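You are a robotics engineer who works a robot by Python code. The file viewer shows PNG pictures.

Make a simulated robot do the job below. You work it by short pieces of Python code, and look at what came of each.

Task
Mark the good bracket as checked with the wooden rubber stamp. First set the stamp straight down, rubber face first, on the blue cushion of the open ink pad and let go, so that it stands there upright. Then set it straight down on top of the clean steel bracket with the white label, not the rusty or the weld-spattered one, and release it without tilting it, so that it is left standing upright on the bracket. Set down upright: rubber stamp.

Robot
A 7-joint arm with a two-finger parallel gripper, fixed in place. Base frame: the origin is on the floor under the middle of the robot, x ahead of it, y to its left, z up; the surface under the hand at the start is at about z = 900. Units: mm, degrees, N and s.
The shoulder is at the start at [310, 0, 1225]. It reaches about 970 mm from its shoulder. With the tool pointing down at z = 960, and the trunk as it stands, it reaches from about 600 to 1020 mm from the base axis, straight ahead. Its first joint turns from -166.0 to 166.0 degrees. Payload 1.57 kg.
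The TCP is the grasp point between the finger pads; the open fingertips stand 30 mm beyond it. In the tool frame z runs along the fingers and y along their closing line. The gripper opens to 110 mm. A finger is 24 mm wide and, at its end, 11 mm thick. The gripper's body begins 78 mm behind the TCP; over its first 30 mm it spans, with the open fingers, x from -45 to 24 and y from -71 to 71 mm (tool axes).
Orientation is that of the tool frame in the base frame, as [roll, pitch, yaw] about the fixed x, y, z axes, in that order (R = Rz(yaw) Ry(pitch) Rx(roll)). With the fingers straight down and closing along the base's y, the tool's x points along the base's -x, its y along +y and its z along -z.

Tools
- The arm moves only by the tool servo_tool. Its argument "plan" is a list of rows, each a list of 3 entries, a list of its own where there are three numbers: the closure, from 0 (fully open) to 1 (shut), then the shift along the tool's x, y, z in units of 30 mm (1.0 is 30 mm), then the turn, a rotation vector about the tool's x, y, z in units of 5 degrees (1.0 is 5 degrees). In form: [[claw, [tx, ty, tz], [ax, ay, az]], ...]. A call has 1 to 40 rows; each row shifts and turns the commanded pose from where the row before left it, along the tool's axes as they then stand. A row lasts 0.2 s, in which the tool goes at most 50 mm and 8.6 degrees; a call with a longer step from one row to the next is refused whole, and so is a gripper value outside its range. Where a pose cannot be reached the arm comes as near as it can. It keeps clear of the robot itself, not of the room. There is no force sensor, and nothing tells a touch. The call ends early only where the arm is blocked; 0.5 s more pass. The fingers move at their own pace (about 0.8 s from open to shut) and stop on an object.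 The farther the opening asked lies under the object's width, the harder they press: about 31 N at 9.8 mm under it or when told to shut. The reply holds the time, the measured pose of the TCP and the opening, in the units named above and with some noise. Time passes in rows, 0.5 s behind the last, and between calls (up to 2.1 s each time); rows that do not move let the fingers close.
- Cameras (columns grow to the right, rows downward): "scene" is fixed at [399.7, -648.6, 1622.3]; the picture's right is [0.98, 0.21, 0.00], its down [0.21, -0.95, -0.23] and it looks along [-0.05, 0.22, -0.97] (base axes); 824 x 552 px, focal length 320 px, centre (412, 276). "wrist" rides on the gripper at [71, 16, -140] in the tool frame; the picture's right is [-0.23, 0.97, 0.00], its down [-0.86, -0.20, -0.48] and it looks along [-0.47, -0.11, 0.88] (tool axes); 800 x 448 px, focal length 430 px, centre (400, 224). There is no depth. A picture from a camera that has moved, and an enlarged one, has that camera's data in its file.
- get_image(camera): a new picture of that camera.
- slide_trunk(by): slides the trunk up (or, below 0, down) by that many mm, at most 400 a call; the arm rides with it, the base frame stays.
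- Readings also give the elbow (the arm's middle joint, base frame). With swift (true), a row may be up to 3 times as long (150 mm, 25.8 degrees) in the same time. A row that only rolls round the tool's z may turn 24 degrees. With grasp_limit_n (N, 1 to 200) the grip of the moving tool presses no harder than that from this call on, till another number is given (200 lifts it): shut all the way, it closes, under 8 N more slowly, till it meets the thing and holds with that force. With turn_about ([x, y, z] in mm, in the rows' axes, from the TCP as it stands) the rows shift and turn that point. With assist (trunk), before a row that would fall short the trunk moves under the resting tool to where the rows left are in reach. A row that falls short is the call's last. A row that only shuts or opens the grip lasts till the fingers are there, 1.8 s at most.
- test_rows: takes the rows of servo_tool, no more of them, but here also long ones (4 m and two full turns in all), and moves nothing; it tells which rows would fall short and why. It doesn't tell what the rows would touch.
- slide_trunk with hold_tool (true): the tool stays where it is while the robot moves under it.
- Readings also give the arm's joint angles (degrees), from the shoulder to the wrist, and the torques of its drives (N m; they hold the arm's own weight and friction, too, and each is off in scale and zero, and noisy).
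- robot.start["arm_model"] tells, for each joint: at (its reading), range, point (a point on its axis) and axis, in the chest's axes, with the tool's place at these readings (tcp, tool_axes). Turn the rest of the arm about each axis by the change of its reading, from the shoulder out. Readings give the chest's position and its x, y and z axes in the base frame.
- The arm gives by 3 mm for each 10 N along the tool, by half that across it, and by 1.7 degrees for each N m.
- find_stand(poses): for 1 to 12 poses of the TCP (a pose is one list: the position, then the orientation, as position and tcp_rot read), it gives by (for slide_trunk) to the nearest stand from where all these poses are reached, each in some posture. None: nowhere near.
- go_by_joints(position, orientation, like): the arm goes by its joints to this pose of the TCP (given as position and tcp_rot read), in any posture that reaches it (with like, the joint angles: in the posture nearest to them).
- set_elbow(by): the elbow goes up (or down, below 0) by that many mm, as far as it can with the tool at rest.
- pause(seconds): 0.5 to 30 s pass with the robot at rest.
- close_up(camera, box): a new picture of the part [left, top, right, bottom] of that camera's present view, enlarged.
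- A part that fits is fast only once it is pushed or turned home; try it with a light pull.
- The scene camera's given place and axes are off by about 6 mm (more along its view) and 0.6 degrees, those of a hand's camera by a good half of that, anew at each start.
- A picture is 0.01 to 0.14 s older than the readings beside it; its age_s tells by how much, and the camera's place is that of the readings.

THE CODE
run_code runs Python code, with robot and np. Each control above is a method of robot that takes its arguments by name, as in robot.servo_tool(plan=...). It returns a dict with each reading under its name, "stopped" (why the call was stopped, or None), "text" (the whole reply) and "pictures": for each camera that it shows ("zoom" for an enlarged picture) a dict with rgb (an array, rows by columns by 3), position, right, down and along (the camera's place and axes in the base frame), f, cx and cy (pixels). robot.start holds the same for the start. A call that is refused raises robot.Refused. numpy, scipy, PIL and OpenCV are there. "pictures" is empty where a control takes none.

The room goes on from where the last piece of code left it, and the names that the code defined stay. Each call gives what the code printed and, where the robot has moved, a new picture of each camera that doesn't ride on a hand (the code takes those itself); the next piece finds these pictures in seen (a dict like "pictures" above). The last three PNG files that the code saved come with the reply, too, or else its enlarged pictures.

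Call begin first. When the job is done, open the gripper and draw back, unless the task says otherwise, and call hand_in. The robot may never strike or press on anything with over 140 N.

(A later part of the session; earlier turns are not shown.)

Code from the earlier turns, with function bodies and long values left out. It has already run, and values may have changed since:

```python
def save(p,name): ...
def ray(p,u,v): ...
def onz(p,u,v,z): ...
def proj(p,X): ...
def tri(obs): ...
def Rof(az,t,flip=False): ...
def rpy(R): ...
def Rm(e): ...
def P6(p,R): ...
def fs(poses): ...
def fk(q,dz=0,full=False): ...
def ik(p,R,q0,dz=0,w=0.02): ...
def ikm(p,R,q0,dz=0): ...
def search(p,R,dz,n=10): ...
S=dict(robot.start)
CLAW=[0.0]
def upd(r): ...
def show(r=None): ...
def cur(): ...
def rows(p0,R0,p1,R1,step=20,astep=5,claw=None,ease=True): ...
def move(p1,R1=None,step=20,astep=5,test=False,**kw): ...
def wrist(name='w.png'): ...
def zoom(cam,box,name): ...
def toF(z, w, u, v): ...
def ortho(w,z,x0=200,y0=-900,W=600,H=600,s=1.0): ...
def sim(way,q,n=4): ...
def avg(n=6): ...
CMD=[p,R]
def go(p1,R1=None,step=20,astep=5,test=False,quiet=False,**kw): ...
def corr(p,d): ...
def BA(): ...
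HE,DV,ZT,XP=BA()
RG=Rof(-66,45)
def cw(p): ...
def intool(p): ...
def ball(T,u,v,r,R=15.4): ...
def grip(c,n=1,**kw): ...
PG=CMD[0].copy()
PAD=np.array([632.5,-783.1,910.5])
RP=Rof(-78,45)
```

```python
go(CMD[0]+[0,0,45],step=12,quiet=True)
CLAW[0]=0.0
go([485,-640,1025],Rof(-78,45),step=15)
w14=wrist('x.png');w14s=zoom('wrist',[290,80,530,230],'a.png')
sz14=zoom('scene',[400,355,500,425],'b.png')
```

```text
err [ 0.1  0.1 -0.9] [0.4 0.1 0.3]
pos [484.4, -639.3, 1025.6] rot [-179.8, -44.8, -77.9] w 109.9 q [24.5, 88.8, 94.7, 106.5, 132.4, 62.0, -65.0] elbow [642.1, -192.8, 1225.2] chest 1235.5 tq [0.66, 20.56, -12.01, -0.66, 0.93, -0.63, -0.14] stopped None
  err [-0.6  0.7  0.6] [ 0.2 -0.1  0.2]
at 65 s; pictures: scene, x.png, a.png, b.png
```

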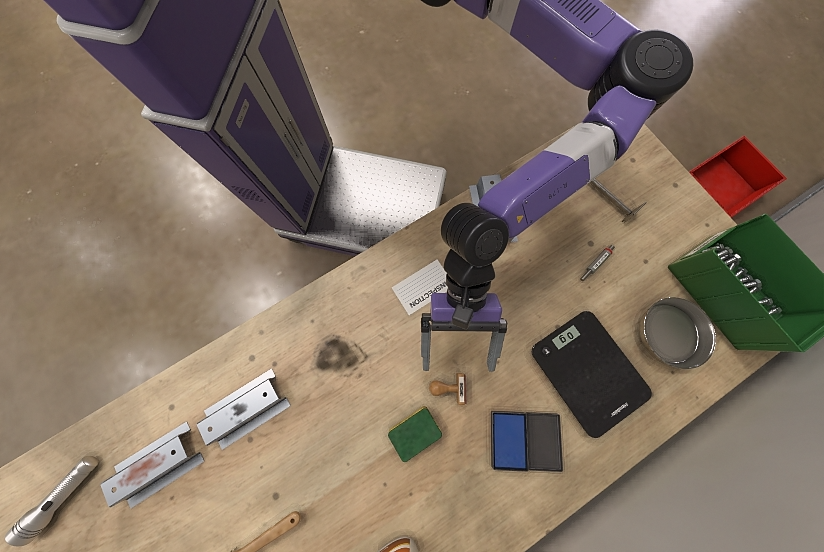

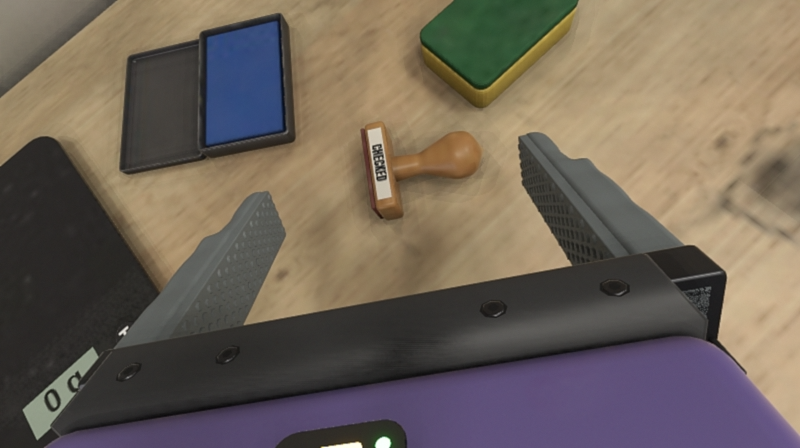

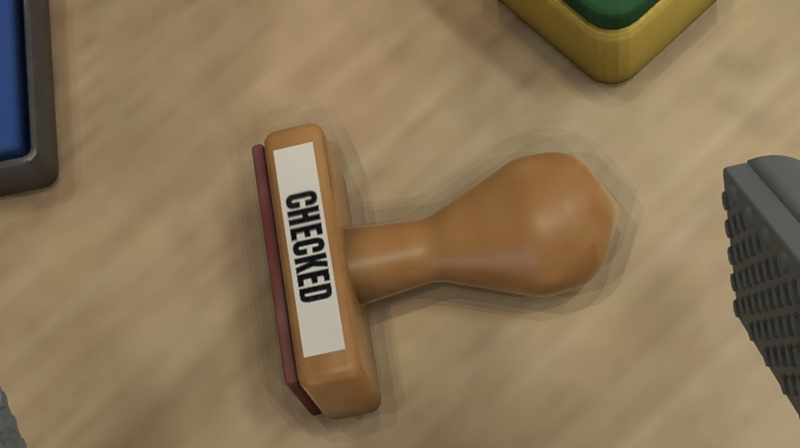

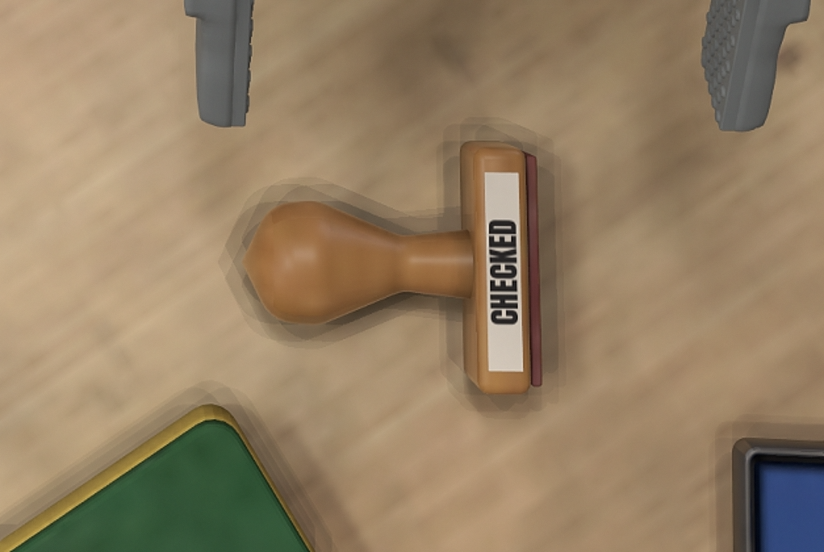

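```python
def cs(p): return corr(p,DV['s'])
A,B=cw(w14s),cs(sz14)
for n,a,b,z in [('lab far rub',(274,150),(523,371),927),('lab far han',(313,142),(489,371),927),('lab near han',(345,348),(485,172),927),('lab near rub',(304,357),(518,173),927),('knob',(547,224),(303,262),915.7),('top',(619,210),(245,263),916),('rub far',(253,146),(541,386),925),('rub near',(286,383),(536,156),925)]:
    print(n,tri([(A,*a),(B,*b)])[0],onz(A,*a,z),onz(B,*b,z))
print('block ends',onz(B,497,143,925),onz(B,503,393,925),onz(B,473,250,925),onz(B,528,250,925))
print('neck',onz(B,400,236,915),onz(B,402,293,915),onz(B,465,231,915),onz(B,467,298,915))
for t in [0,20,45]:
    print(t,fs([P6([510,-700,932],Rof(11,t,True))]))
print(fs([P6([485,-565,932],Rof(11,45,True)),P6([485,-565,990],Rof(11,0,True)),P6([485,-565,932],Rof(191,45))]))
```

```text
lab far rub [ 524.5 -727.5  927.6] [ 524.6 -727.9  927. ] [ 524.7 -727.5  927. ]
lab far han [ 515.9 -729.5  927. ] [ 515.8 -729.5  927. ] [ 516.1 -729.5  927. ]
lab near han [ 505.7 -681.   927.7] [ 505.7 -681.2  927. ] [ 506. -681.  927.]
lab near rub [ 514.6 -679.3  926.7] [ 514.5 -679.2  927. ] [ 514.5 -679.3  927. ]
knob [ 464.6 -714.8  913.5] [ 464.4 -713.8  915.7] [ 464.5 -714.6  915.7]
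top [ 449.2 -718.4  912.5] [ 448.8 -716.6  916. ] [ 449.4 -718.2  916. ]
rub far [ 530.4 -730.5  924.2] [ 530.1 -730.1  925. ] [ 530.4 -730.4  925. ]
rub near [ 518.7 -674.2  924.7] [ 518.5 -674.1  925. ] [ 518.7 -674.1  925. ]
block ends [ 508.  -673.1  925. ] [ 521.  -734.2  925. ] [ 506.8 -701.1  925. ] [ 521.  -697.9  925. ]
neck [ 488.6 -702.6  915. ] [ 491.9 -716.6  915. ] [ 505.4 -697.5  915. ] [ 509.  -714.1  915. ]
0 by: None
20 by: None
45 by: None
by: -100.0
at 65 s; pictures: scene
```

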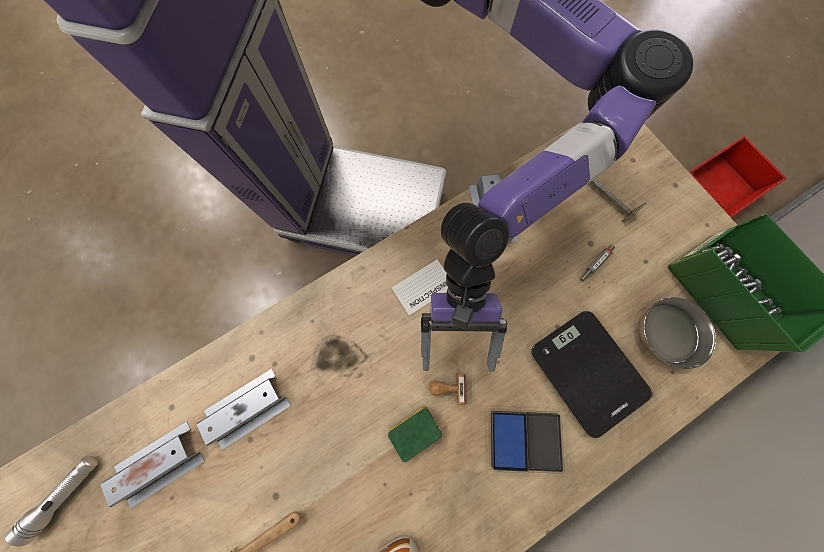

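```python
RL=Rof(-78.4,45);hz=np.array([np.cos(np.radians(-78.4)),np.sin(np.radians(-78.4)),0])
PL=np.array([486.9,-710,935.0])-hz*11
CLAW[0]=0.1
go(PL+[0,0,40],RL,step=12)
go(PL+[0,0,8],RL,step=6)
w=wrist('x.png');ws=zoom('wrist',[230,100,590,300],'a.png')
sz=zoom('scene',[400,355,500,425],'b.png')
```

```text
pos [483.8, -698.4, 975.3] rot [-179.8, -44.8, -78.4] w 98.4 q [32.1, 83.9, 96.8, 92.3, 134.8, 56.0, -60.9] elbow [608.0, -233.4, 1193.0] chest 1235.5 tq [0.07, 21.27, -11.3, 0.13, 1.06, -0.52, -0.25] stopped None
  err [-0.9  0.8  0.3] [ 0.2 -0.1  0.1]
pos [484.3, -697.8, 942.5] rot [-179.7, -44.9, -78.5] w 98.4 q [32.4, 81.8, 99.1, 91.0, 137.8, 53.9, -62.3] elbow [610.1, -232.8, 1175.0] chest 1233.3 tq [-0.4, 22.01, -11.37, 0.64, 1.04, -0.45, -0.23] stopped None
  err [-0.4  1.4 -0.5] [ 0.1 -0.2  0.1]
at 69 s; pictures: scene, x.png, a.png, b.png
```

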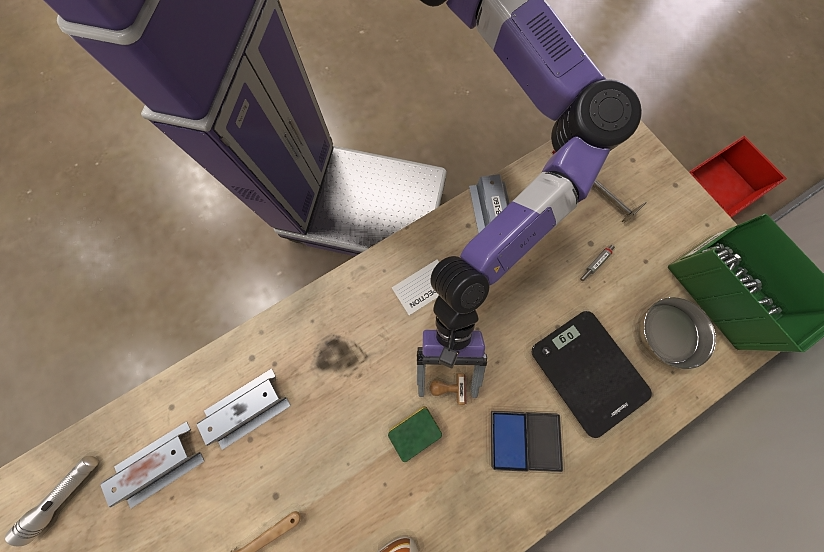

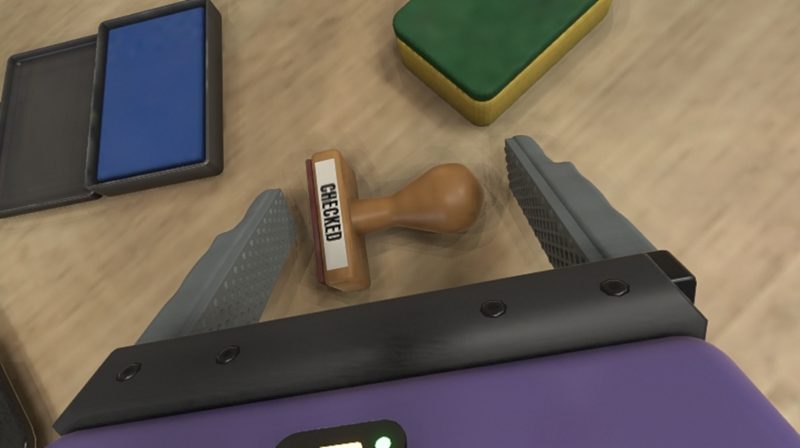

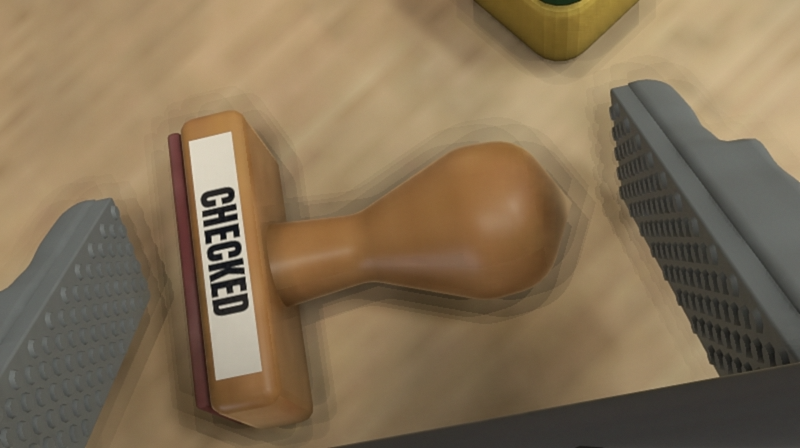

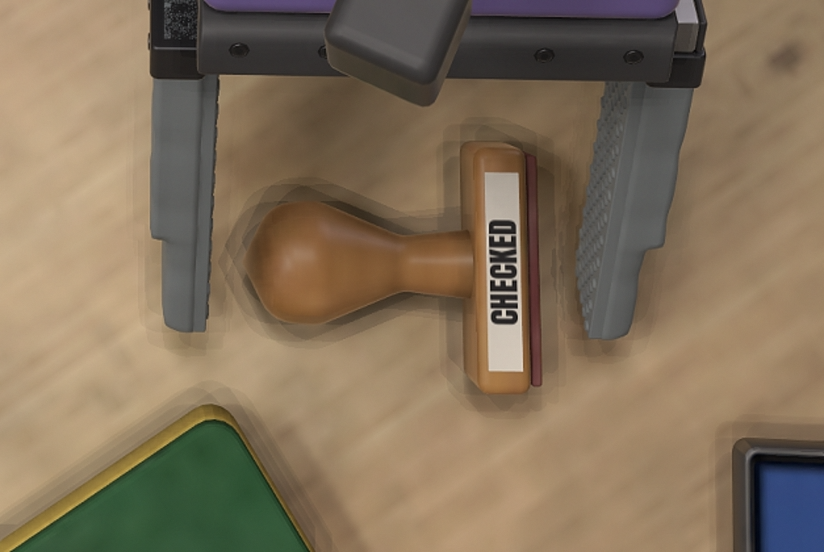

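```python
go(PL,RL,step=4)
grip(0.23,2)
grip(1.0,4,grasp_limit_n=15)
go(PL+[0,0,5],RL,step=2.5)
w=wrist('x.png');ws=zoom('wrist',[230,100,590,300],'a.png')
sz=zoom('scene',[400,355,500,425],'b.png')
```

```text
pos [484.2, -697.9, 934.8] rot [-179.7, -44.9, -78.5] w 98.4 q [32.6, 81.0, 99.4, 90.4, 138.7, 53.5, -62.4] elbow [606.2, -232.2, 1168.3] chest 1233.3 tq [0.2, 21.89, -11.25, 0.36, 1.0, -0.64, -0.19] stopped None
  err [-0.5  1.3 -0.2] [ 0.1 -0.2  0.1]
pos [484.5, -697.4, 934.4] rot [-180.0, -44.7, -78.4] w 84.2 q [32.5, 80.9, 99.4, 90.4, 138.5, 53.4, -62.3] elbow [606.2, -232.2, 1168.3] chest 1233.2 tq [0.36, 21.8, -11.69, 0.26, 0.92, -0.63, -0.2] stopped None
pos [484.0, -698.2, 935.1] rot [179.9, -44.7, -78.3] w 77.1 q [32.7, 81.0, 99.3, 90.2, 138.1, 53.5, -62.1] elbow [606.1, -233.5, 1169.1] chest 1233.2 tq [0.24, 22.8, -11.22, 0.19, 1.03, -0.59, -0.21] stopped None
pos [484.2, -698.5, 939.3] rot [179.9, -44.7, -78.3] w 77.1 q [32.5, 81.4, 99.0, 90.6, 137.6, 53.8, -61.9] elbow [606.1, -234.2, 1173.2] chest 1233.3 tq [0.47, 22.72, -11.74, 0.23, 0.93, -0.59, -0.16] stopped None
  err [-0.5  0.7 -0.7] [0.3 0.1 0. ]
at 73 s; pictures: scene, x.png, a.png, b.png
```

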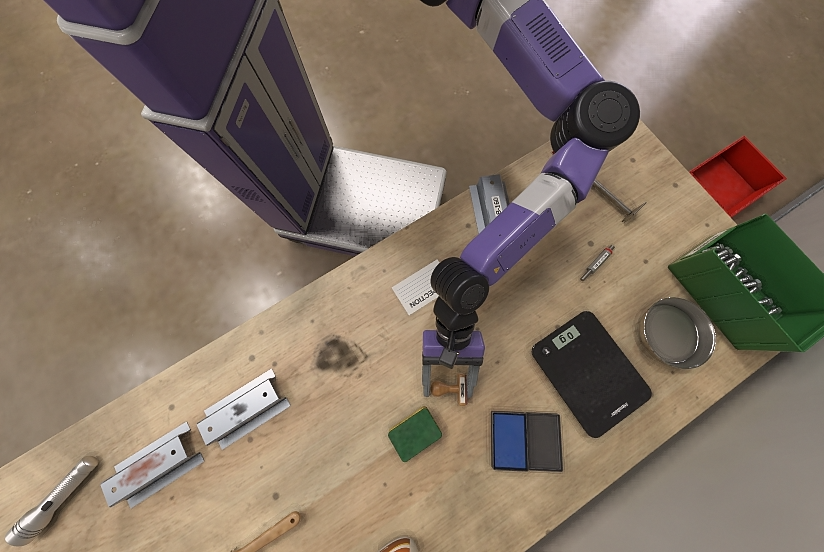

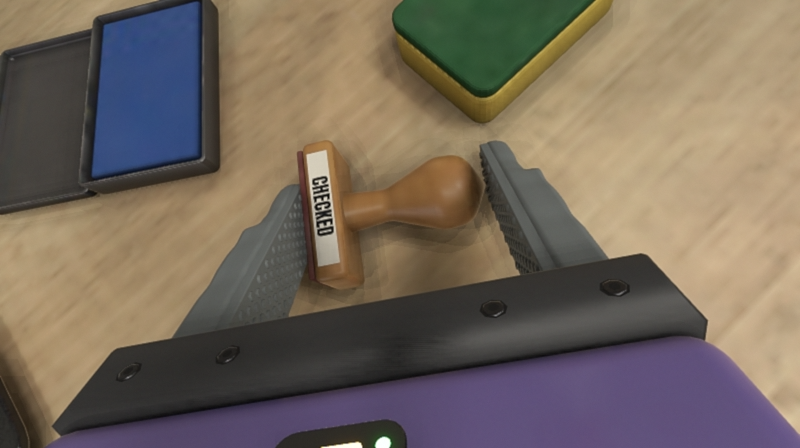

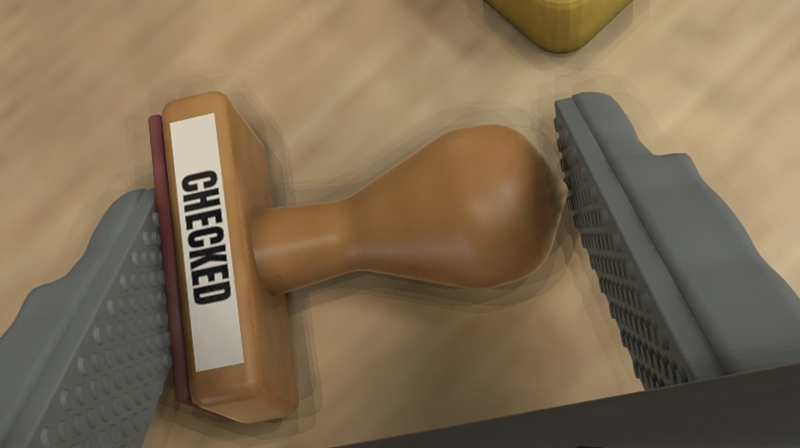

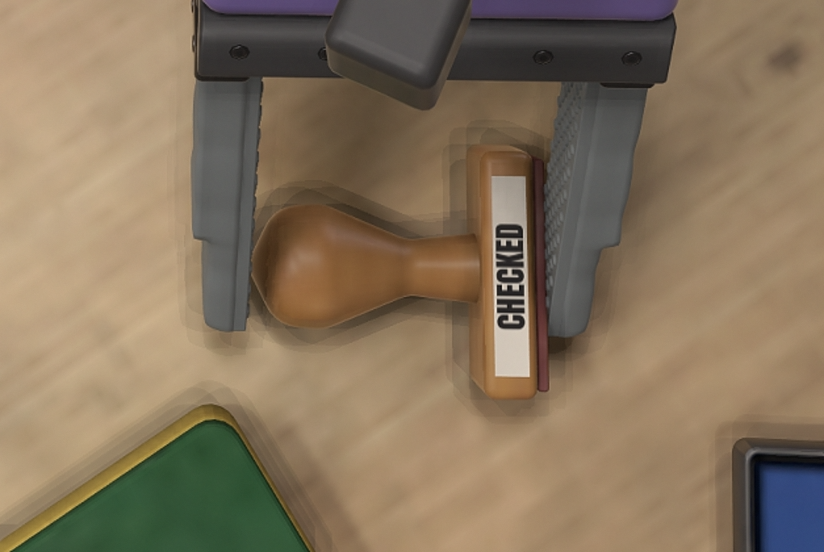

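```python
def held(lo,hi): assert lo<S['grip_width']<hi,('grip',S['grip_width'])
go(PL+[6,75,7],RL,step=10);held(72,80)
go(PL+[12,150,7],RL,step=10);held(72,80)
go(PL+[12,150,0.5],RL,step=2.5);held(72,80)
grip(0.1,3)
go(CMD[0]+[0,0,70],step=12)
w15=wrist('x.png');w15s=zoom('wrist',[280,100,540,260],'a.png')
sz15=zoom('scene',[410,285,520,365],'b.png')
```

```text
pos [490.5, -623.2, 941.5] rot [179.9, -44.7, -78.3] w 77.1 q [22.3, 80.6, 100.7, 106.4, 142.6, 58.6, -66.3] elbow [643.9, -175.6, 1167.9] chest 1237.2 tq [0.07, 19.88, -11.31, 0.88, 1.14, -0.49, -0.22] stopped None
  err [-0.2  1.  -0.5] [0.3 0.1 0. ]
pos [497.0, -550.9, 943.3] rot [179.9, -44.7, -78.3] w 77.1 q [12.3, 80.8, 103.4, 120.1, 146.1, 61.7, -69.2] elbow [668.2, -114.0, 1166.4] chest 1234.7 tq [0.76, 18.33, -11.6, 0.74, 1.06, -0.55, -0.16] stopped None
  err [ 0.3 -1.7  1.3] [0.3 0.1 0. ]
pos [496.6, -549.9, 935.3] rot [179.9, -44.7, -78.3] w 77.1 q [12.2, 80.1, 103.9, 119.7, 147.0, 61.4, -69.1] elbow [670.5, -113.7, 1159.9] chest 1234.7 tq [-0.08, 17.83, -11.02, 1.04, 1.13, -0.52, -0.16] stopped None
  err [-0.1 -0.7 -0.2] [0.3 0.1 0. ]
pos [496.3, -549.7, 935.4] rot [-179.9, -45.1, -78.4] w 99.5 q [12.0, 79.8, 104.0, 119.9, 147.8, 61.4, -69.3] elbow [669.3, -112.8, 1159.7] chest 1234.8 tq [0.04, 17.68, -11.13, 1.29, 1.06, -0.45, -0.18] stopped None
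pos [496.5, -547.9, 1003.6] rot [-179.8, -45.1, -78.4] w 99.5 q [12.1, 88.7, 97.2, 123.3, 136.8, 63.6, -69.5] elbow [673.3, -117.9, 1210.6] chest 1223.5 tq [0.26, 18.0, -11.48, 0.16, 1.23, -0.54, -0.21] stopped None
  err [-0.2  1.3 -1.9] [-0.1 -0.2  0.1]
at 82 s; pictures: scene, x.png, a.png, b.png
```

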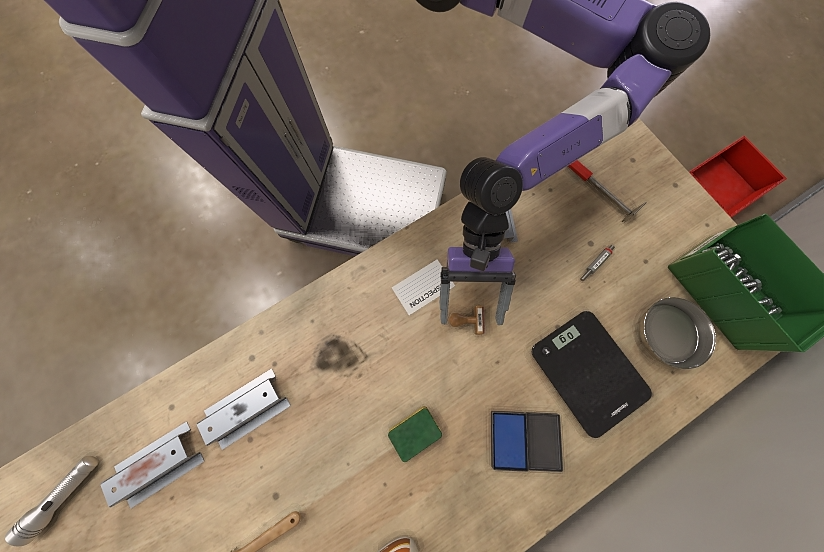

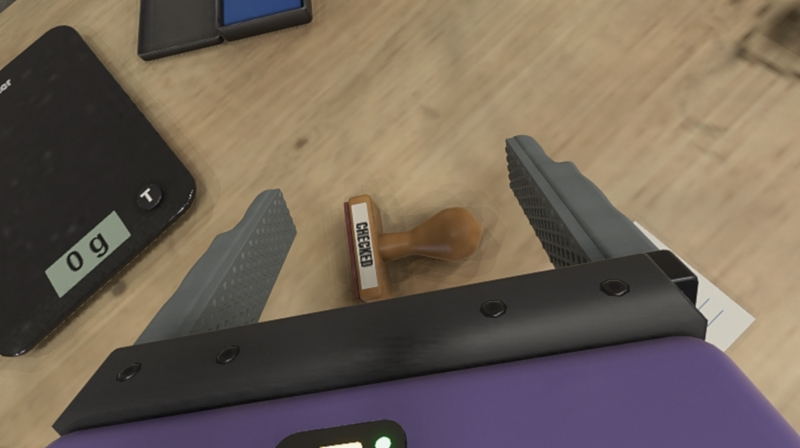

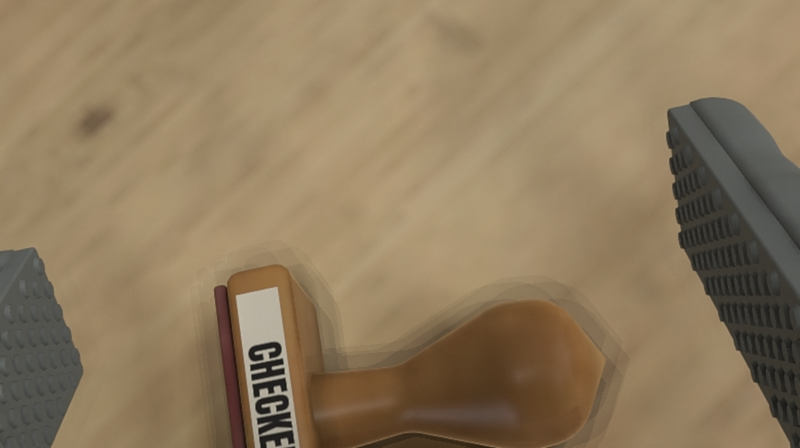

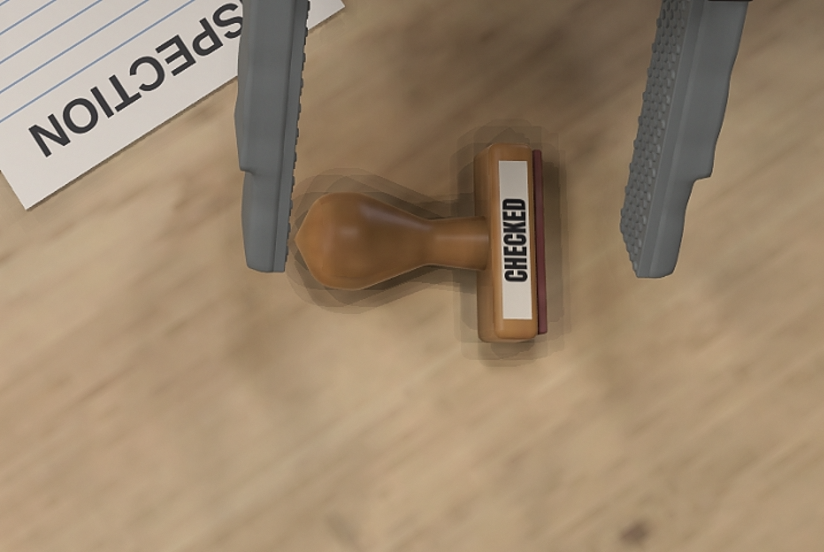

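```python
B=cs(sz15);A=cw(w15s)
lab=np.array([onz(B,*q,927.2) for q in [(499,161),(527,161),(532,319),(504,319)]]);print(lab,lab.mean(0))
print(onz(A,236,294,927.2),onz(A,278,287,927.2))
print('rub',onz(B,541,151,925),onz(B,547,333,925),'top',onz(B,295,242,916))
d=lab[2]+lab[3]-lab[0]-lab[1];print(np.degrees(np.arctan2(d[1],d[0])))
AZ=-168.4
sim([(CMD[0],CMD[1],0),([500,-560,1030],Rof(AZ,0),0),([480,-565,1000],Rof(AZ,-44),0),([503,-559,935],Rof(AZ,-44),0),([503,-559,975],Rof(AZ,-44),0),([505,-570,975],Rof(AZ,44),0),([505,-570,935],Rof(AZ,44),0)],np.array(S['joint angles']),3)
```

```text
[[ 518.7 -531.2  927.2]
 [ 527.3 -529.3  927.2]
 [ 537.2 -577.8  927.2]
 [ 528.7 -579.7  927.2]] [ 528.  -554.5  927.2]
[ 537.5 -577.5  927.2] [ 528.6 -578.9  927.2]
rub [ 531.6 -524.8  925. ] [ 543.  -580.8  925. ] top [ 461.4 -569.1  916. ]
-78.39695525152361
[ 497.8 -552.8 1013.7] [ 13.8  84.   85.9 111.6 110.8  68.8 -17.1] 0.0 el [ 669.6 -127.5 1187.4] wr [ 507.5 -425.2 1220.2]
[ 498.9 -556.4 1021.8] [22.  89.  84.4 96.8 93.  79.5 21.1] 0.0 el [ 649.6 -177.8 1221.7] wr [ 521.5 -491.5 1254.9]
[ 500. -560. 1030.] [32.8 98.4 93.2 82.2 81.2 88.1 53.8] 0.0 el [ 606.7 -236.6 1278.5] wr [ 500. -560. 1273.]
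[ 493.3 -561.7 1020. ] [ 39.6 102.3 100.6  83.7  87.2  91.1  46.6] 0.0 el [ 574.5 -267.3 1298.8] wr [ 433.1 -574.  1255.1]
[ 486.7 -563.3 1010. ] [ 48.  104.6 109.5  83.   91.8  95.4  40.6] 0.0 el [ 532.4 -300.7 1308.6] wr [ 370.1 -587.2 1221.9]
[ 480. -565. 1000.] [ 56.5 103.1 116.5  80.   97.5 102.6  36.3] 0.0 el [ 488.6 -331.9 1294.9] wr [ 314.7 -598.9 1174.8]
[ 487.7 -563.   978.3] [ 55.9 101.  117.1  79.9  99.5 101.6  35.9] 0.0 el [ 493.8 -331.8 1280.6] wr [ 322.4 -596.9 1153.2]
[ 495.3 -561.   956.7] [ 55.3  98.8 117.7  79.6 101.4 100.6  35.5] 0.0 el [ 498.5 -331.3 1265.9] wr [ 330.  -594.9 1131.5]
[ 503. -559.  935.] [ 54.7  96.6 118.2  79.  103.5  99.6  35.3] 0.0 el [ 502.7 -330.4 1250.7] wr [ 337.7 -592.9 1109.8]
[ 503.  -559.   948.3] [ 54.5  98.  117.8  79.7 102.5 100.1  35.7] 0.0 el [ 503.6 -329.  1260.2] wr [ 337.7 -592.9 1123.2]
[ 503.  -559.   961.7] [ 54.2  99.4 117.4  80.3 101.6 100.6  36. ] 0.0 el [ 504.3 -327.4 1269.5] wr [ 337.7 -592.9 1136.5]
[ 503. -559.  975.] [ 54.  100.7 117.   80.8 100.6 101.1  36.5] 0.0 el [ 504.8 -325.7 1278.7] wr [ 337.7 -592.9 1149.8]
[ 503.7 -562.7  975. ] [ 39.5  98.8 103.5  82.9  90.3  87.9  46.8] 0.0 el [ 578.5 -269.1 1274. ] wr [ 443.4 -575.  1210.1]
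[ 504.3 -566.3  975. ] [29.2 90.2 92.6 77.4 76.1 80.7 63.2] 0.0 el [ 624.6 -219.  1224.2] wr [ 564.6 -553.9 1210.1]
[ 505. -570.  975.] [25.8 85.4 95.4 64.4 47.6 76.7 86. ] 0.0 el [ 635.5 -199.8 1190.7] wr [ 670.3 -536.  1149.8]
[ 505.  -570.   961.7] [26.1 84.8 96.5 63.8 47.4 75.9 87.1] 0.0 el [ 634.1 -201.  1185.4] wr [ 670.3 -536.  1136.5]
[ 505.  -570.   948.3] [26.4 84.1 97.7 63.1 47.1 75.1 88.3] 0.0 el [ 632.5 -202.4 1180.2] wr [ 670.3 -536.  1123.2]
[ 505. -570.  935.] [26.7 82.9 98.  62.2 47.7 74.7 89.2] 0.0 el [ 630.6 -203.6 1172.2] wr [ 670.3 -536.  1109.8]
at 82 s; pictures: none, as the robot has not moved
```

```python
RF=np.array([537.3,-552.8]);sd_=np.array([np.cos(np.radians(AZ)),np.sin(np.radians(AZ))])
PS=np.r_[RF+sd_*33.2,935.3];RS=Rof(AZ,-44)
CLAW[0]=0.2
go([500,-560,1030],Rof(AZ,0))
go(PS+[0,0,60],RS,astep=4)
go(PS+[0,0,10],RS,step=8)
w16=wrist('x.png');w16s=zoom('wrist',[250,90,550,290],'a.png')
sz=zoom('scene',[410,285,520,365],'b.png')
```

```text
pos [498.4, -559.3, 1029.6] rot [179.9, 0.0, -168.6] w 88.0 q [33.3, 103.6, 99.6, 82.5, 75.1, 82.6, 54.8] elbow [603.5, -235.8, 1310.0] chest 1223.0 tq [0.99, 22.96, -10.44, -2.59, 0.22, -0.08, -0.23] stopped None
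  err [-1.6  0.7 -0.4] [ 0.1  0.  -0.2]
pos [504.9, -558.3, 995.6] rot [179.6, 44.3, -168.5] w 88.0 q [55.6, 106.2, 121.7, 81.3, 94.5, 98.0, 36.8] elbow [492.6, -326.4, 1312.0] chest 1224.0 tq [-0.11, 23.77, -8.12, -4.04, 0.86, 0.67, -0.28] stopped None
  err [0.1 1.2 0.3] [ 0.3 -0.2  0.2]
pos [504.6, -557.6, 944.9] rot [179.6, 44.2, -168.5] w 88.0 q [56.7, 101.5, 124.0, 79.6, 97.2, 95.5, 34.8] elbow [493.5, -333.5, 1280.7] chest 1224.0 tq [-0.29, 24.55, -7.6, -2.94, 0.78, 0.63, -0.22] stopped None
  err [-0.2  1.9 -0.4] [ 0.3 -0.1  0.2]
at 92 s; pictures: scene, x.png, a.png, b.png
```

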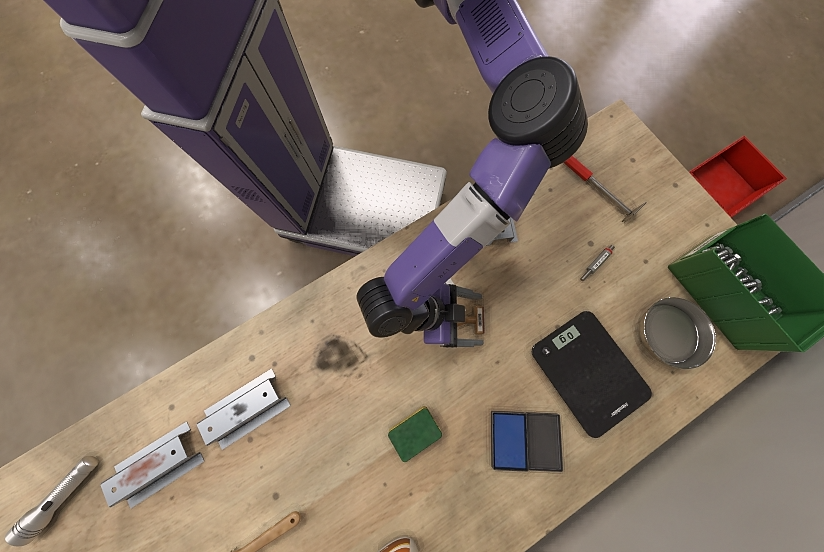

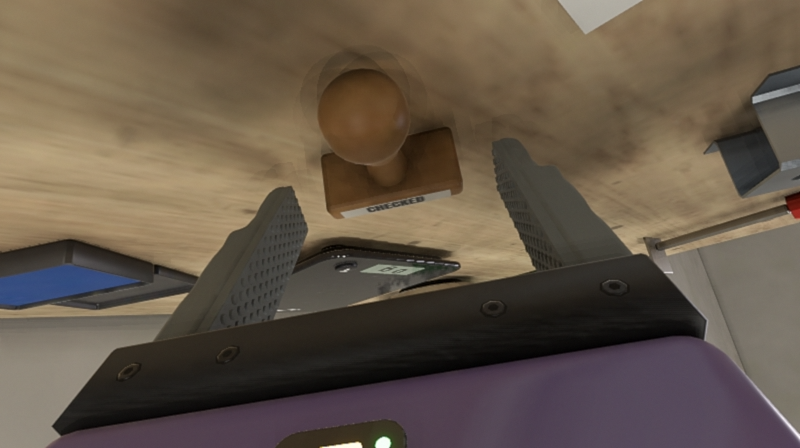

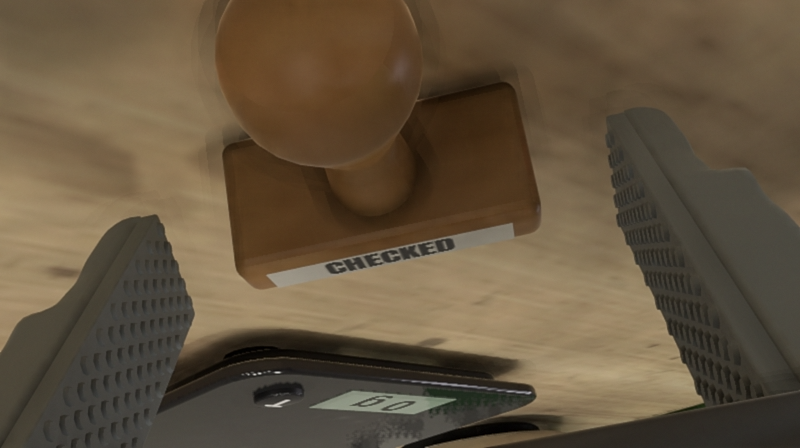

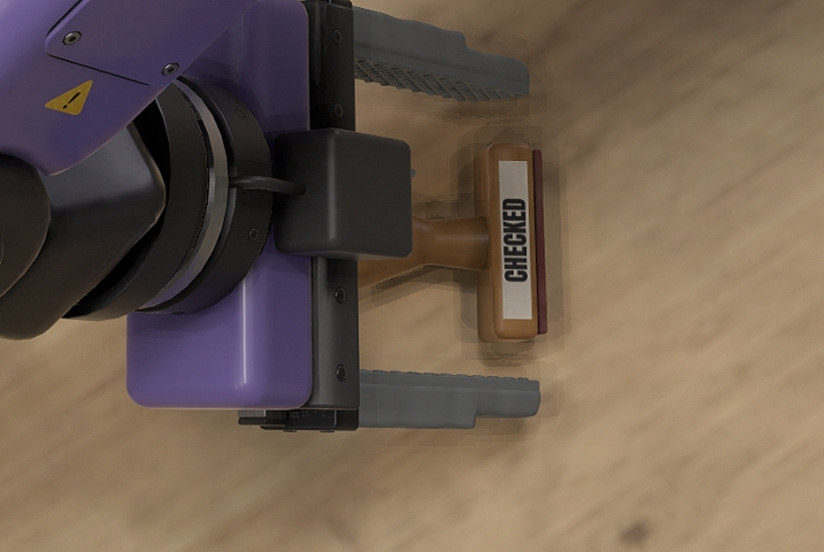

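```python
PS=PS+[0.0,-1.2,0]
go(PS,RS,step=4)
sz=zoom('scene',[410,285,520,365],'c.png')
grip(0.37,2)
grip(1.0,4,grasp_limit_n=25);held(57,66)
go(PS+[0,0,5],RS,step=2.5)
w17=wrist('a.png');w17s=zoom('wrist',[250,70,550,270],'a.png')
sz=zoom('scene',[410,285,520,365],'b.png')
```

```text
pos [504.2, -559.5, 935.5] rot [179.6, 44.2, -168.6] w 88.0 q [57.1, 100.5, 124.5, 78.6, 97.8, 95.0, 34.8] elbow [491.1, -337.9, 1273.4] chest 1224.0 tq [0.09, 24.15, -7.74, -3.42, 0.8, 0.59, -0.24] stopped None
  err [-0.6  1.2  0.2] [ 0.3 -0.1  0.1]
pos [504.0, -559.5, 935.9] rot [179.9, 44.2, -168.3] w 69.0 q [57.1, 100.6, 124.5, 78.8, 97.8, 94.9, 34.6] elbow [491.1, -337.9, 1273.4] chest 1224.0 tq [1.54, 23.98, -8.57, -3.71, 0.71, 0.68, -0.16] stopped None
pos [503.8, -559.5, 935.8] rot [179.8, 44.2, -168.4] w 61.0 q [57.1, 100.5, 124.5, 78.7, 97.8, 95.0, 34.7] elbow [491.1, -337.9, 1273.4] chest 1224.0 tq [0.32, 23.04, -7.78, -3.42, 0.46, 0.4, -0.11] stopped None
pos [503.2, -559.9, 939.4] rot [179.5, 44.0, -168.8] w 61.0 q [57.0, 100.9, 124.2, 79.0, 97.5, 95.3, 34.8] elbow [486.8, -335.1, 1273.3] chest 1224.0 tq [0.31, 24.41, -8.55, -3.71, 0.84, 0.74, -0.12] stopped None
  err [-1.6  0.8 -0.9] [ 0.4  0.1 -0.1]
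at 97 s; pictures: scene, c.png, a.png, b.png
```

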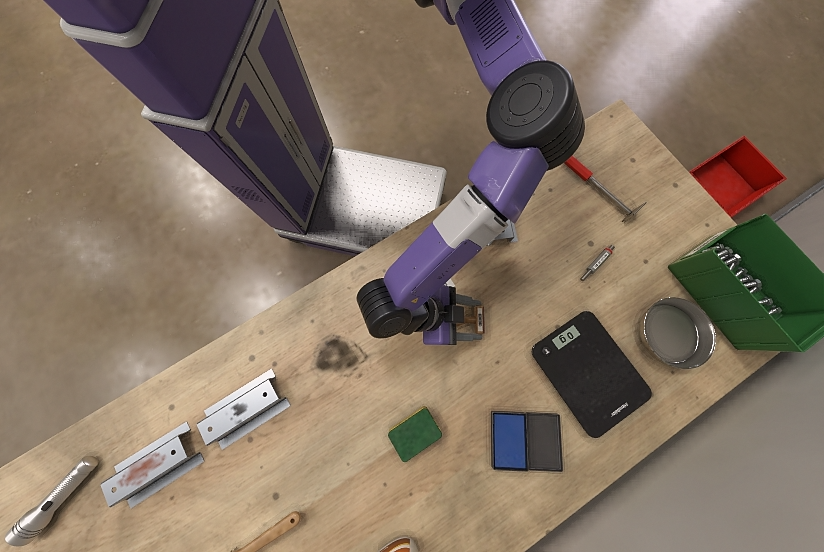

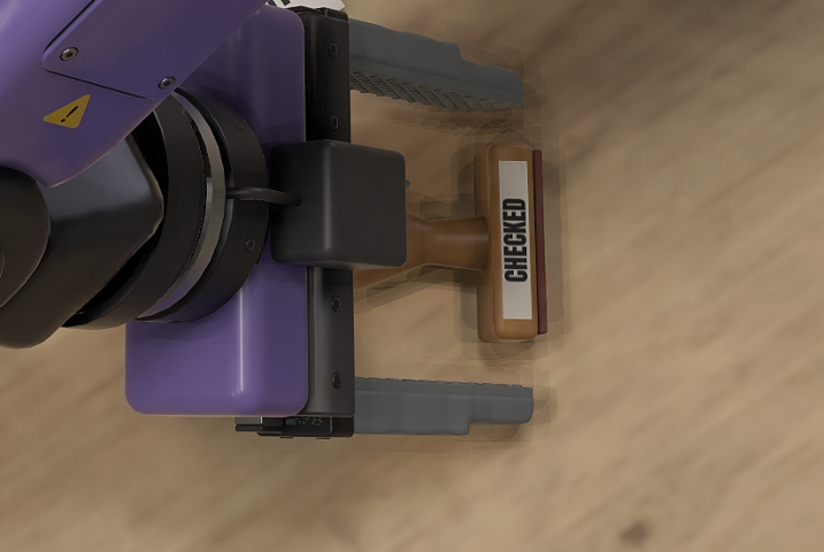

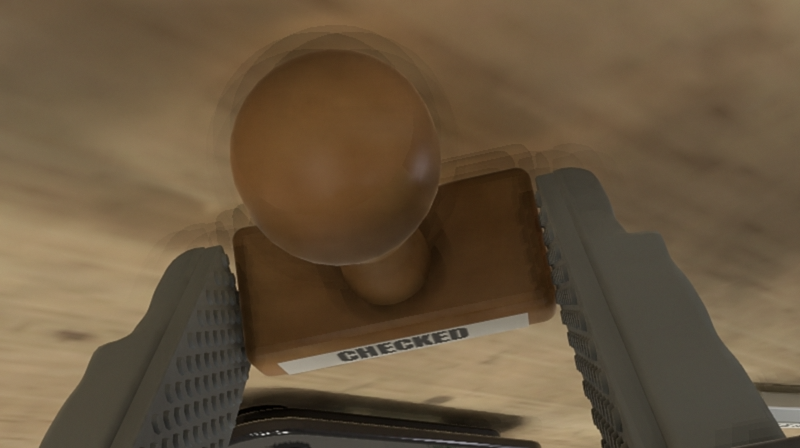

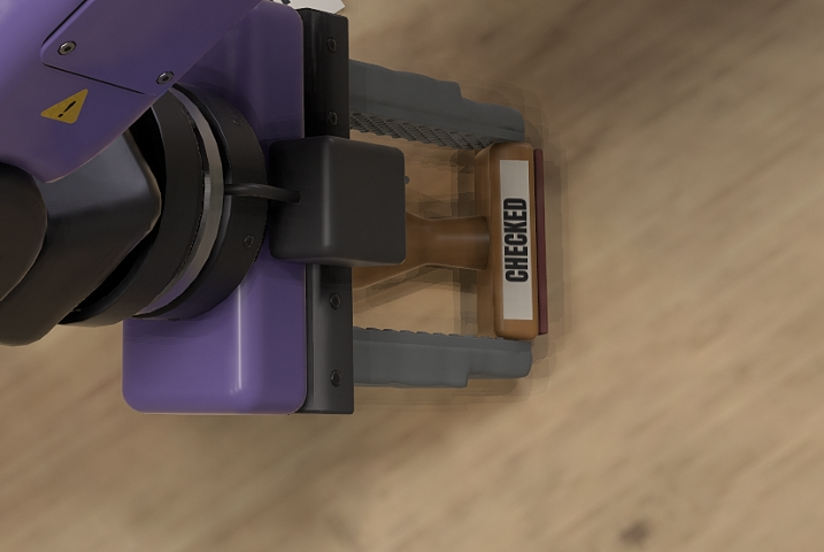

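```python
def on_s(p,u,v,s):
    o,d=ray(p,u,v);n=np.r_[sd_,0];t=(s-(o-np.r_[RF,0])@n)/(d@n);return o+d*t
A=cw(w17s);k=on_s(A,335,157,60.7);print('knob',k,105/A['f']*((k-A['position'])@A['along']))
print('label handle edge',on_s(A,277,362,13.8),on_s(A,527,313,13.8),'label rubber edge',on_s(A,289,374,5),on_s(A,529,323,5))
print('block lower edge',on_s(A,480,174,16.5),'neck',on_s(A,386,304,17))
go(PS+[0,0,33],RS,step=8);held(57,66)
RU=Rof(AZ,44.3)
go([505,-570,968],RU,astep=3.5);held(57,66)
go([505,-570,945],RU,step=6);held(57,66)
w18s=zoom('wrist',[250,70,550,270],'a.png')
sz18=zoom('scene',[410,285,520,365],'b.png')
```

```text
knob [ 478.2 -566.8  919.7] 15.746526128162294
label handle edge [ 529.1 -581.5  933.8] [ 519.3 -533.5  934.3] label rubber edge [ 537.7 -579.8  933.9] [ 527.8 -531.5  933.5]
block lower edge [ 517.3 -537.3  905.2] neck [ 521.3 -559.4  927.9]
pos [503.8, -559.1, 968.4] rot [179.5, 44.0, -168.8] w 61.0 q [56.2, 103.6, 122.8, 80.3, 96.1, 96.6, 35.8] elbow [494.0, -327.2, 1295.1] chest 1224.0 tq [0.25, 24.18, -8.24, -3.72, 0.72, 0.85, -0.13] stopped None
  err [-1.   1.6  0.1] [ 0.4  0.1 -0.1]
pos [505.1, -571.5, 967.2] rot [179.7, -44.1, -168.3] w 61.0 q [25.8, 80.2, 87.6, 64.2, 56.2, 80.6, 82.9] elbow [631.0, -201.8, 1164.3] chest 1224.7 tq [-0.1, 24.2, -10.82, 0.39, -0.9, -0.17, -0.11] stopped None
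  err [ 0.1 -1.5 -0.8] [ 0.3 -0.2 -0.1]
pos [505.5, -569.7, 946.7] rot [179.6, -44.0, -168.1] w 61.0 q [26.2, 78.4, 88.3, 63.0, 57.2, 79.8, 84.5] elbow [629.4, -200.2, 1148.6] chest 1224.7 tq [-0.16, 23.57, -10.31, 0.87, -0.8, -0.29, -0.23] stopped None
  err [0.5 0.3 1.7] [ 0.3 -0.2  0. ]
at 106 s; pictures: scene, a.png, b.png
```

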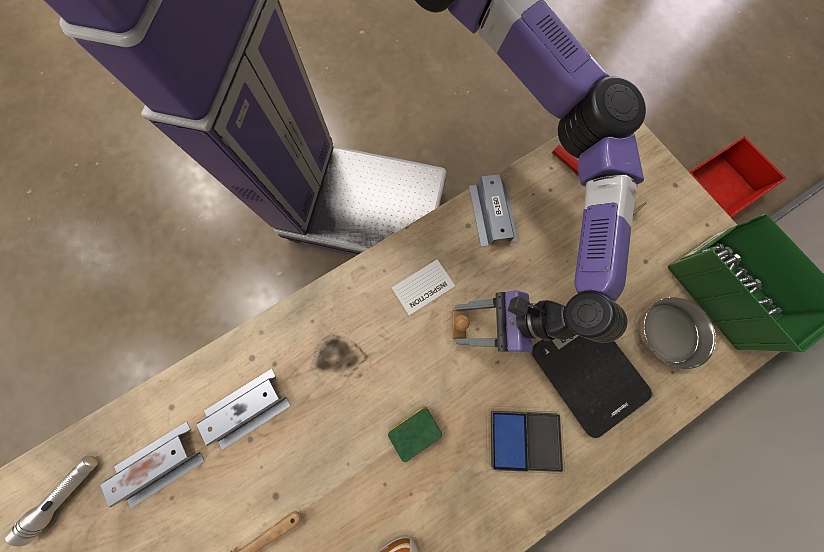

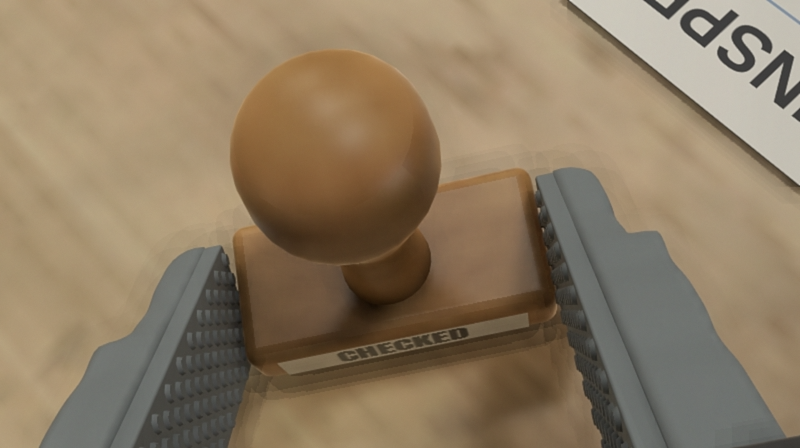

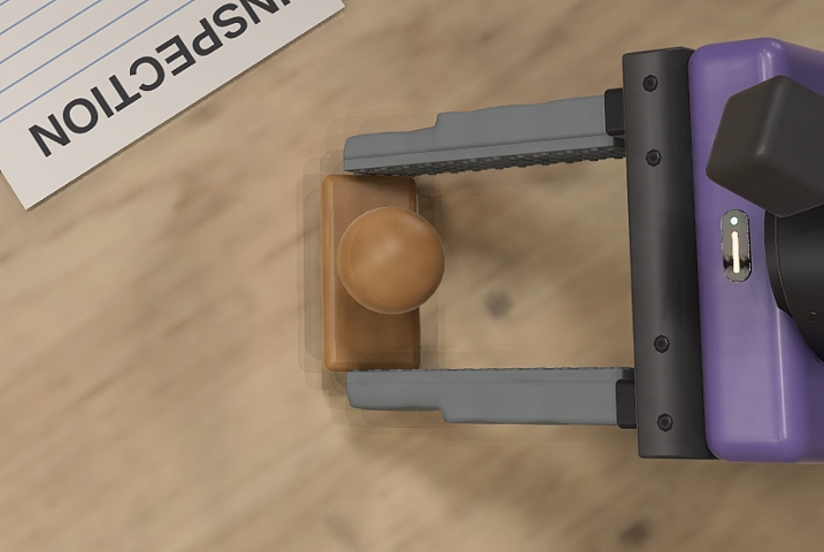

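```python
B=cs(sz18);print(onz(B,391,260,971.5),onz(B,372,272,926))
go([505,-570,935.0],RU,step=3);held(57,66)
w19s=zoom('wrist',[250,70,550,270],'c.png')
grip(0.22,3)
w20s=zoom('wrist',[250,70,550,270],'a.png')
go(CMD[0]-RU[:,2]*60,RU,step=10)
go(CMD[0]+[0,0,60],RU,step=15)
sz20=zoom('scene',[410,285,520,365],'b.png')
```

```text
[ 485.  -574.5  971.5] [ 485.9 -574.2  926. ]
pos [504.8, -569.8, 934.9] rot [179.6, -44.0, -168.1] w 61.0 q [26.4, 77.7, 88.6, 62.5, 57.6, 79.5, 85.2] elbow [629.5, -196.8, 1143.7] chest 1224.7 tq [-0.07, 23.86, -10.05, 0.58, -0.88, -0.23, -0.16] stopped None
  err [-0.2  0.2 -0.1] [ 0.3 -0.2  0. ]
pos [505.2, -570.9, 935.0] rot [179.6, -44.1, -168.1] w 85.8 q [26.5, 77.7, 88.6, 62.2, 57.5, 79.6, 85.3] elbow [629.5, -196.8, 1143.7] chest 1224.7 tq [0.55, 24.06, -10.18, 0.94, -0.82, -0.23, -0.19] stopped None
pos [547.2, -562.3, 978.8] rot [179.6, -44.1, -168.0] w 85.8 q [25.5, 81.2, 86.3, 57.8, 55.4, 85.7, 87.4] elbow [632.5, -195.9, 1171.1] chest 1224.7 tq [0.47, 25.12, -9.69, 0.3, -0.8, -0.16, -0.15] stopped None
  err [ 1.2 -0.7  0.9] [ 0.3 -0.1  0.1]
pos [546.2, -562.0, 1036.6] rot [179.6, -44.0, -168.2] w 85.8 q [25.1, 85.6, 83.8, 59.5, 53.2, 88.4, 83.5] elbow [640.9, -195.9, 1198.1] chest 1224.7 tq [-0.19, 25.02, -9.95, 0.77, -0.87, -0.16, -0.27] stopped None
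  err [ 0.2 -0.4 -1.3] [ 0.3 -0.2 -0.1]
at 112 s; pictures: scene, c.png, a.png, b.png
```

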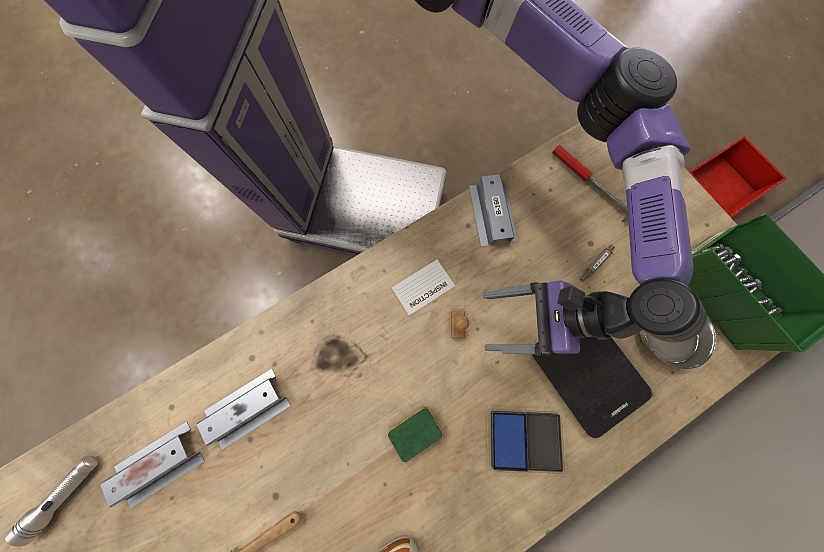

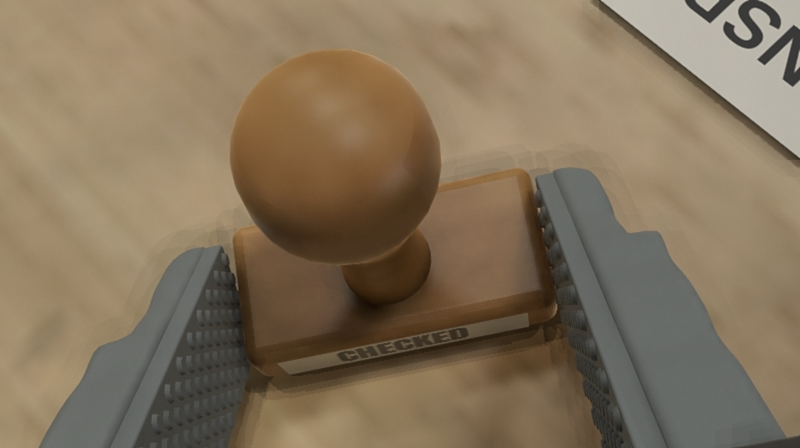

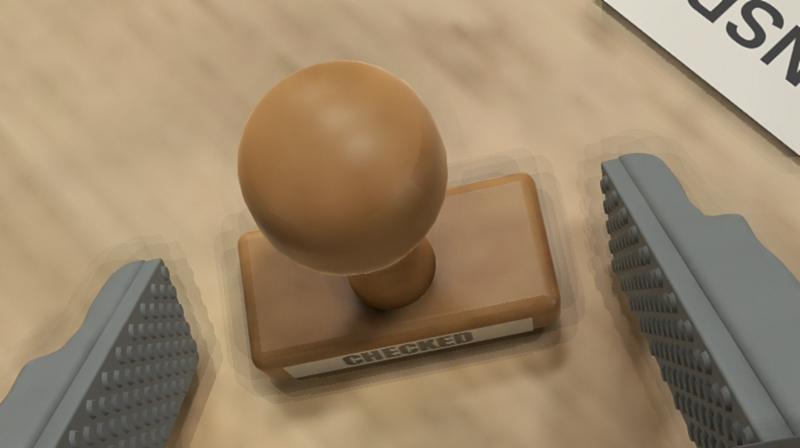

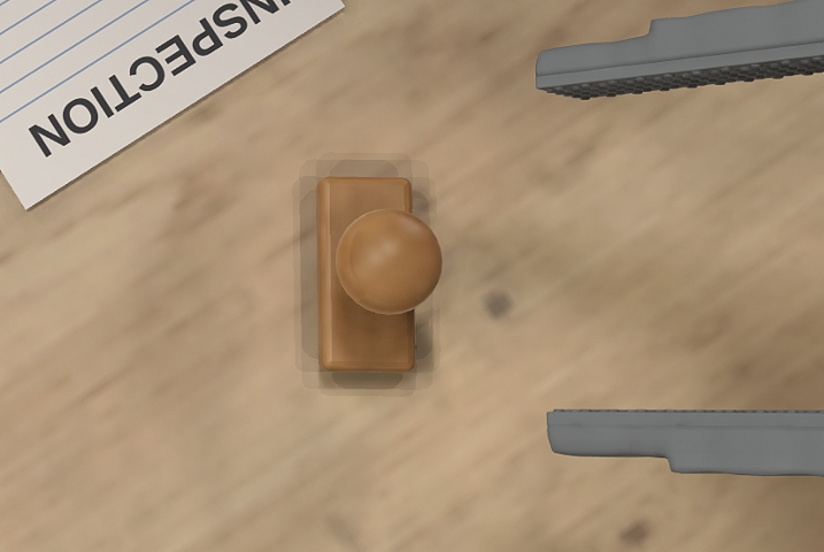

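```python
B=cs(sz20);cn=np.array([onz(B,*q,915) for q in [(318,178),(411,177),(415,370),(320,370)]]);print(cn,cn.mean(0),onz(B,389,261,961))
d=cn[2]+cn[3]-cn[0]-cn[1];a2=np.degrees(np.arctan2(d[1],d[0]));print(a2)
C2=(cn.mean(0)[:2]+onz(B,389,261,961)[:2])/2
def hv(a): return np.array([np.cos(np.radians(a)),np.sin(np.radians(a)),0])
def gpose(c,a,z): return np.r_[c[:2],z+33.2]-hv(a)*15.2,Rof(a,45)
P2,R2=gpose(C2,a2,900.3)
CLAW[0]=0.45
go(P2+[0,0,100],R2,astep=4)
go(P2+[0,0,45],R2,step=10)
w21=wrist('x.png');w21s=zoom('wrist',[280,100,540,310],'a.png')
sz=zoom('scene',[410,285,520,365],'b.png')
```

```text
[[ 464.8 -547.2  915. ]
 [ 494.  -540.4  915. ]
 [ 506.2 -600.2  915. ]
 [ 476.9 -606.8  915. ]] [ 485.5 -573.7  915. ] [ 485.9 -573.7  961. ]
-78.43916609318735
pos [483.9, -558.7, 1033.9] rot [-179.9, -44.9, -78.8] w 60.0 q [15.2, 98.1, 98.5, 122.6, 132.0, 59.8, -75.0] elbow [665.2, -139.0, 1272.5] chest 1224.5 tq [0.71, 17.95, -11.26, -1.29, 1.08, -0.34, -0.22] stopped None
  err [1.2 0.1 0.4] [ 0.1 -0.  -0.3]
pos [482.8, -559.4, 977.8] rot [-179.8, -44.9, -78.9] w 60.0 q [16.1, 91.9, 104.0, 121.3, 140.7, 59.3, -76.8] elbow [665.5, -143.6, 1229.0] chest 1225.1 tq [-0.57, 18.91, -11.79, 0.2, 1.03, -0.39, -0.15] stopped None
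  err [ 0.1 -0.6 -0.7] [ 0.1 -0.1 -0.3]
at 119 s; pictures: scene, x.png, a.png, b.png
```

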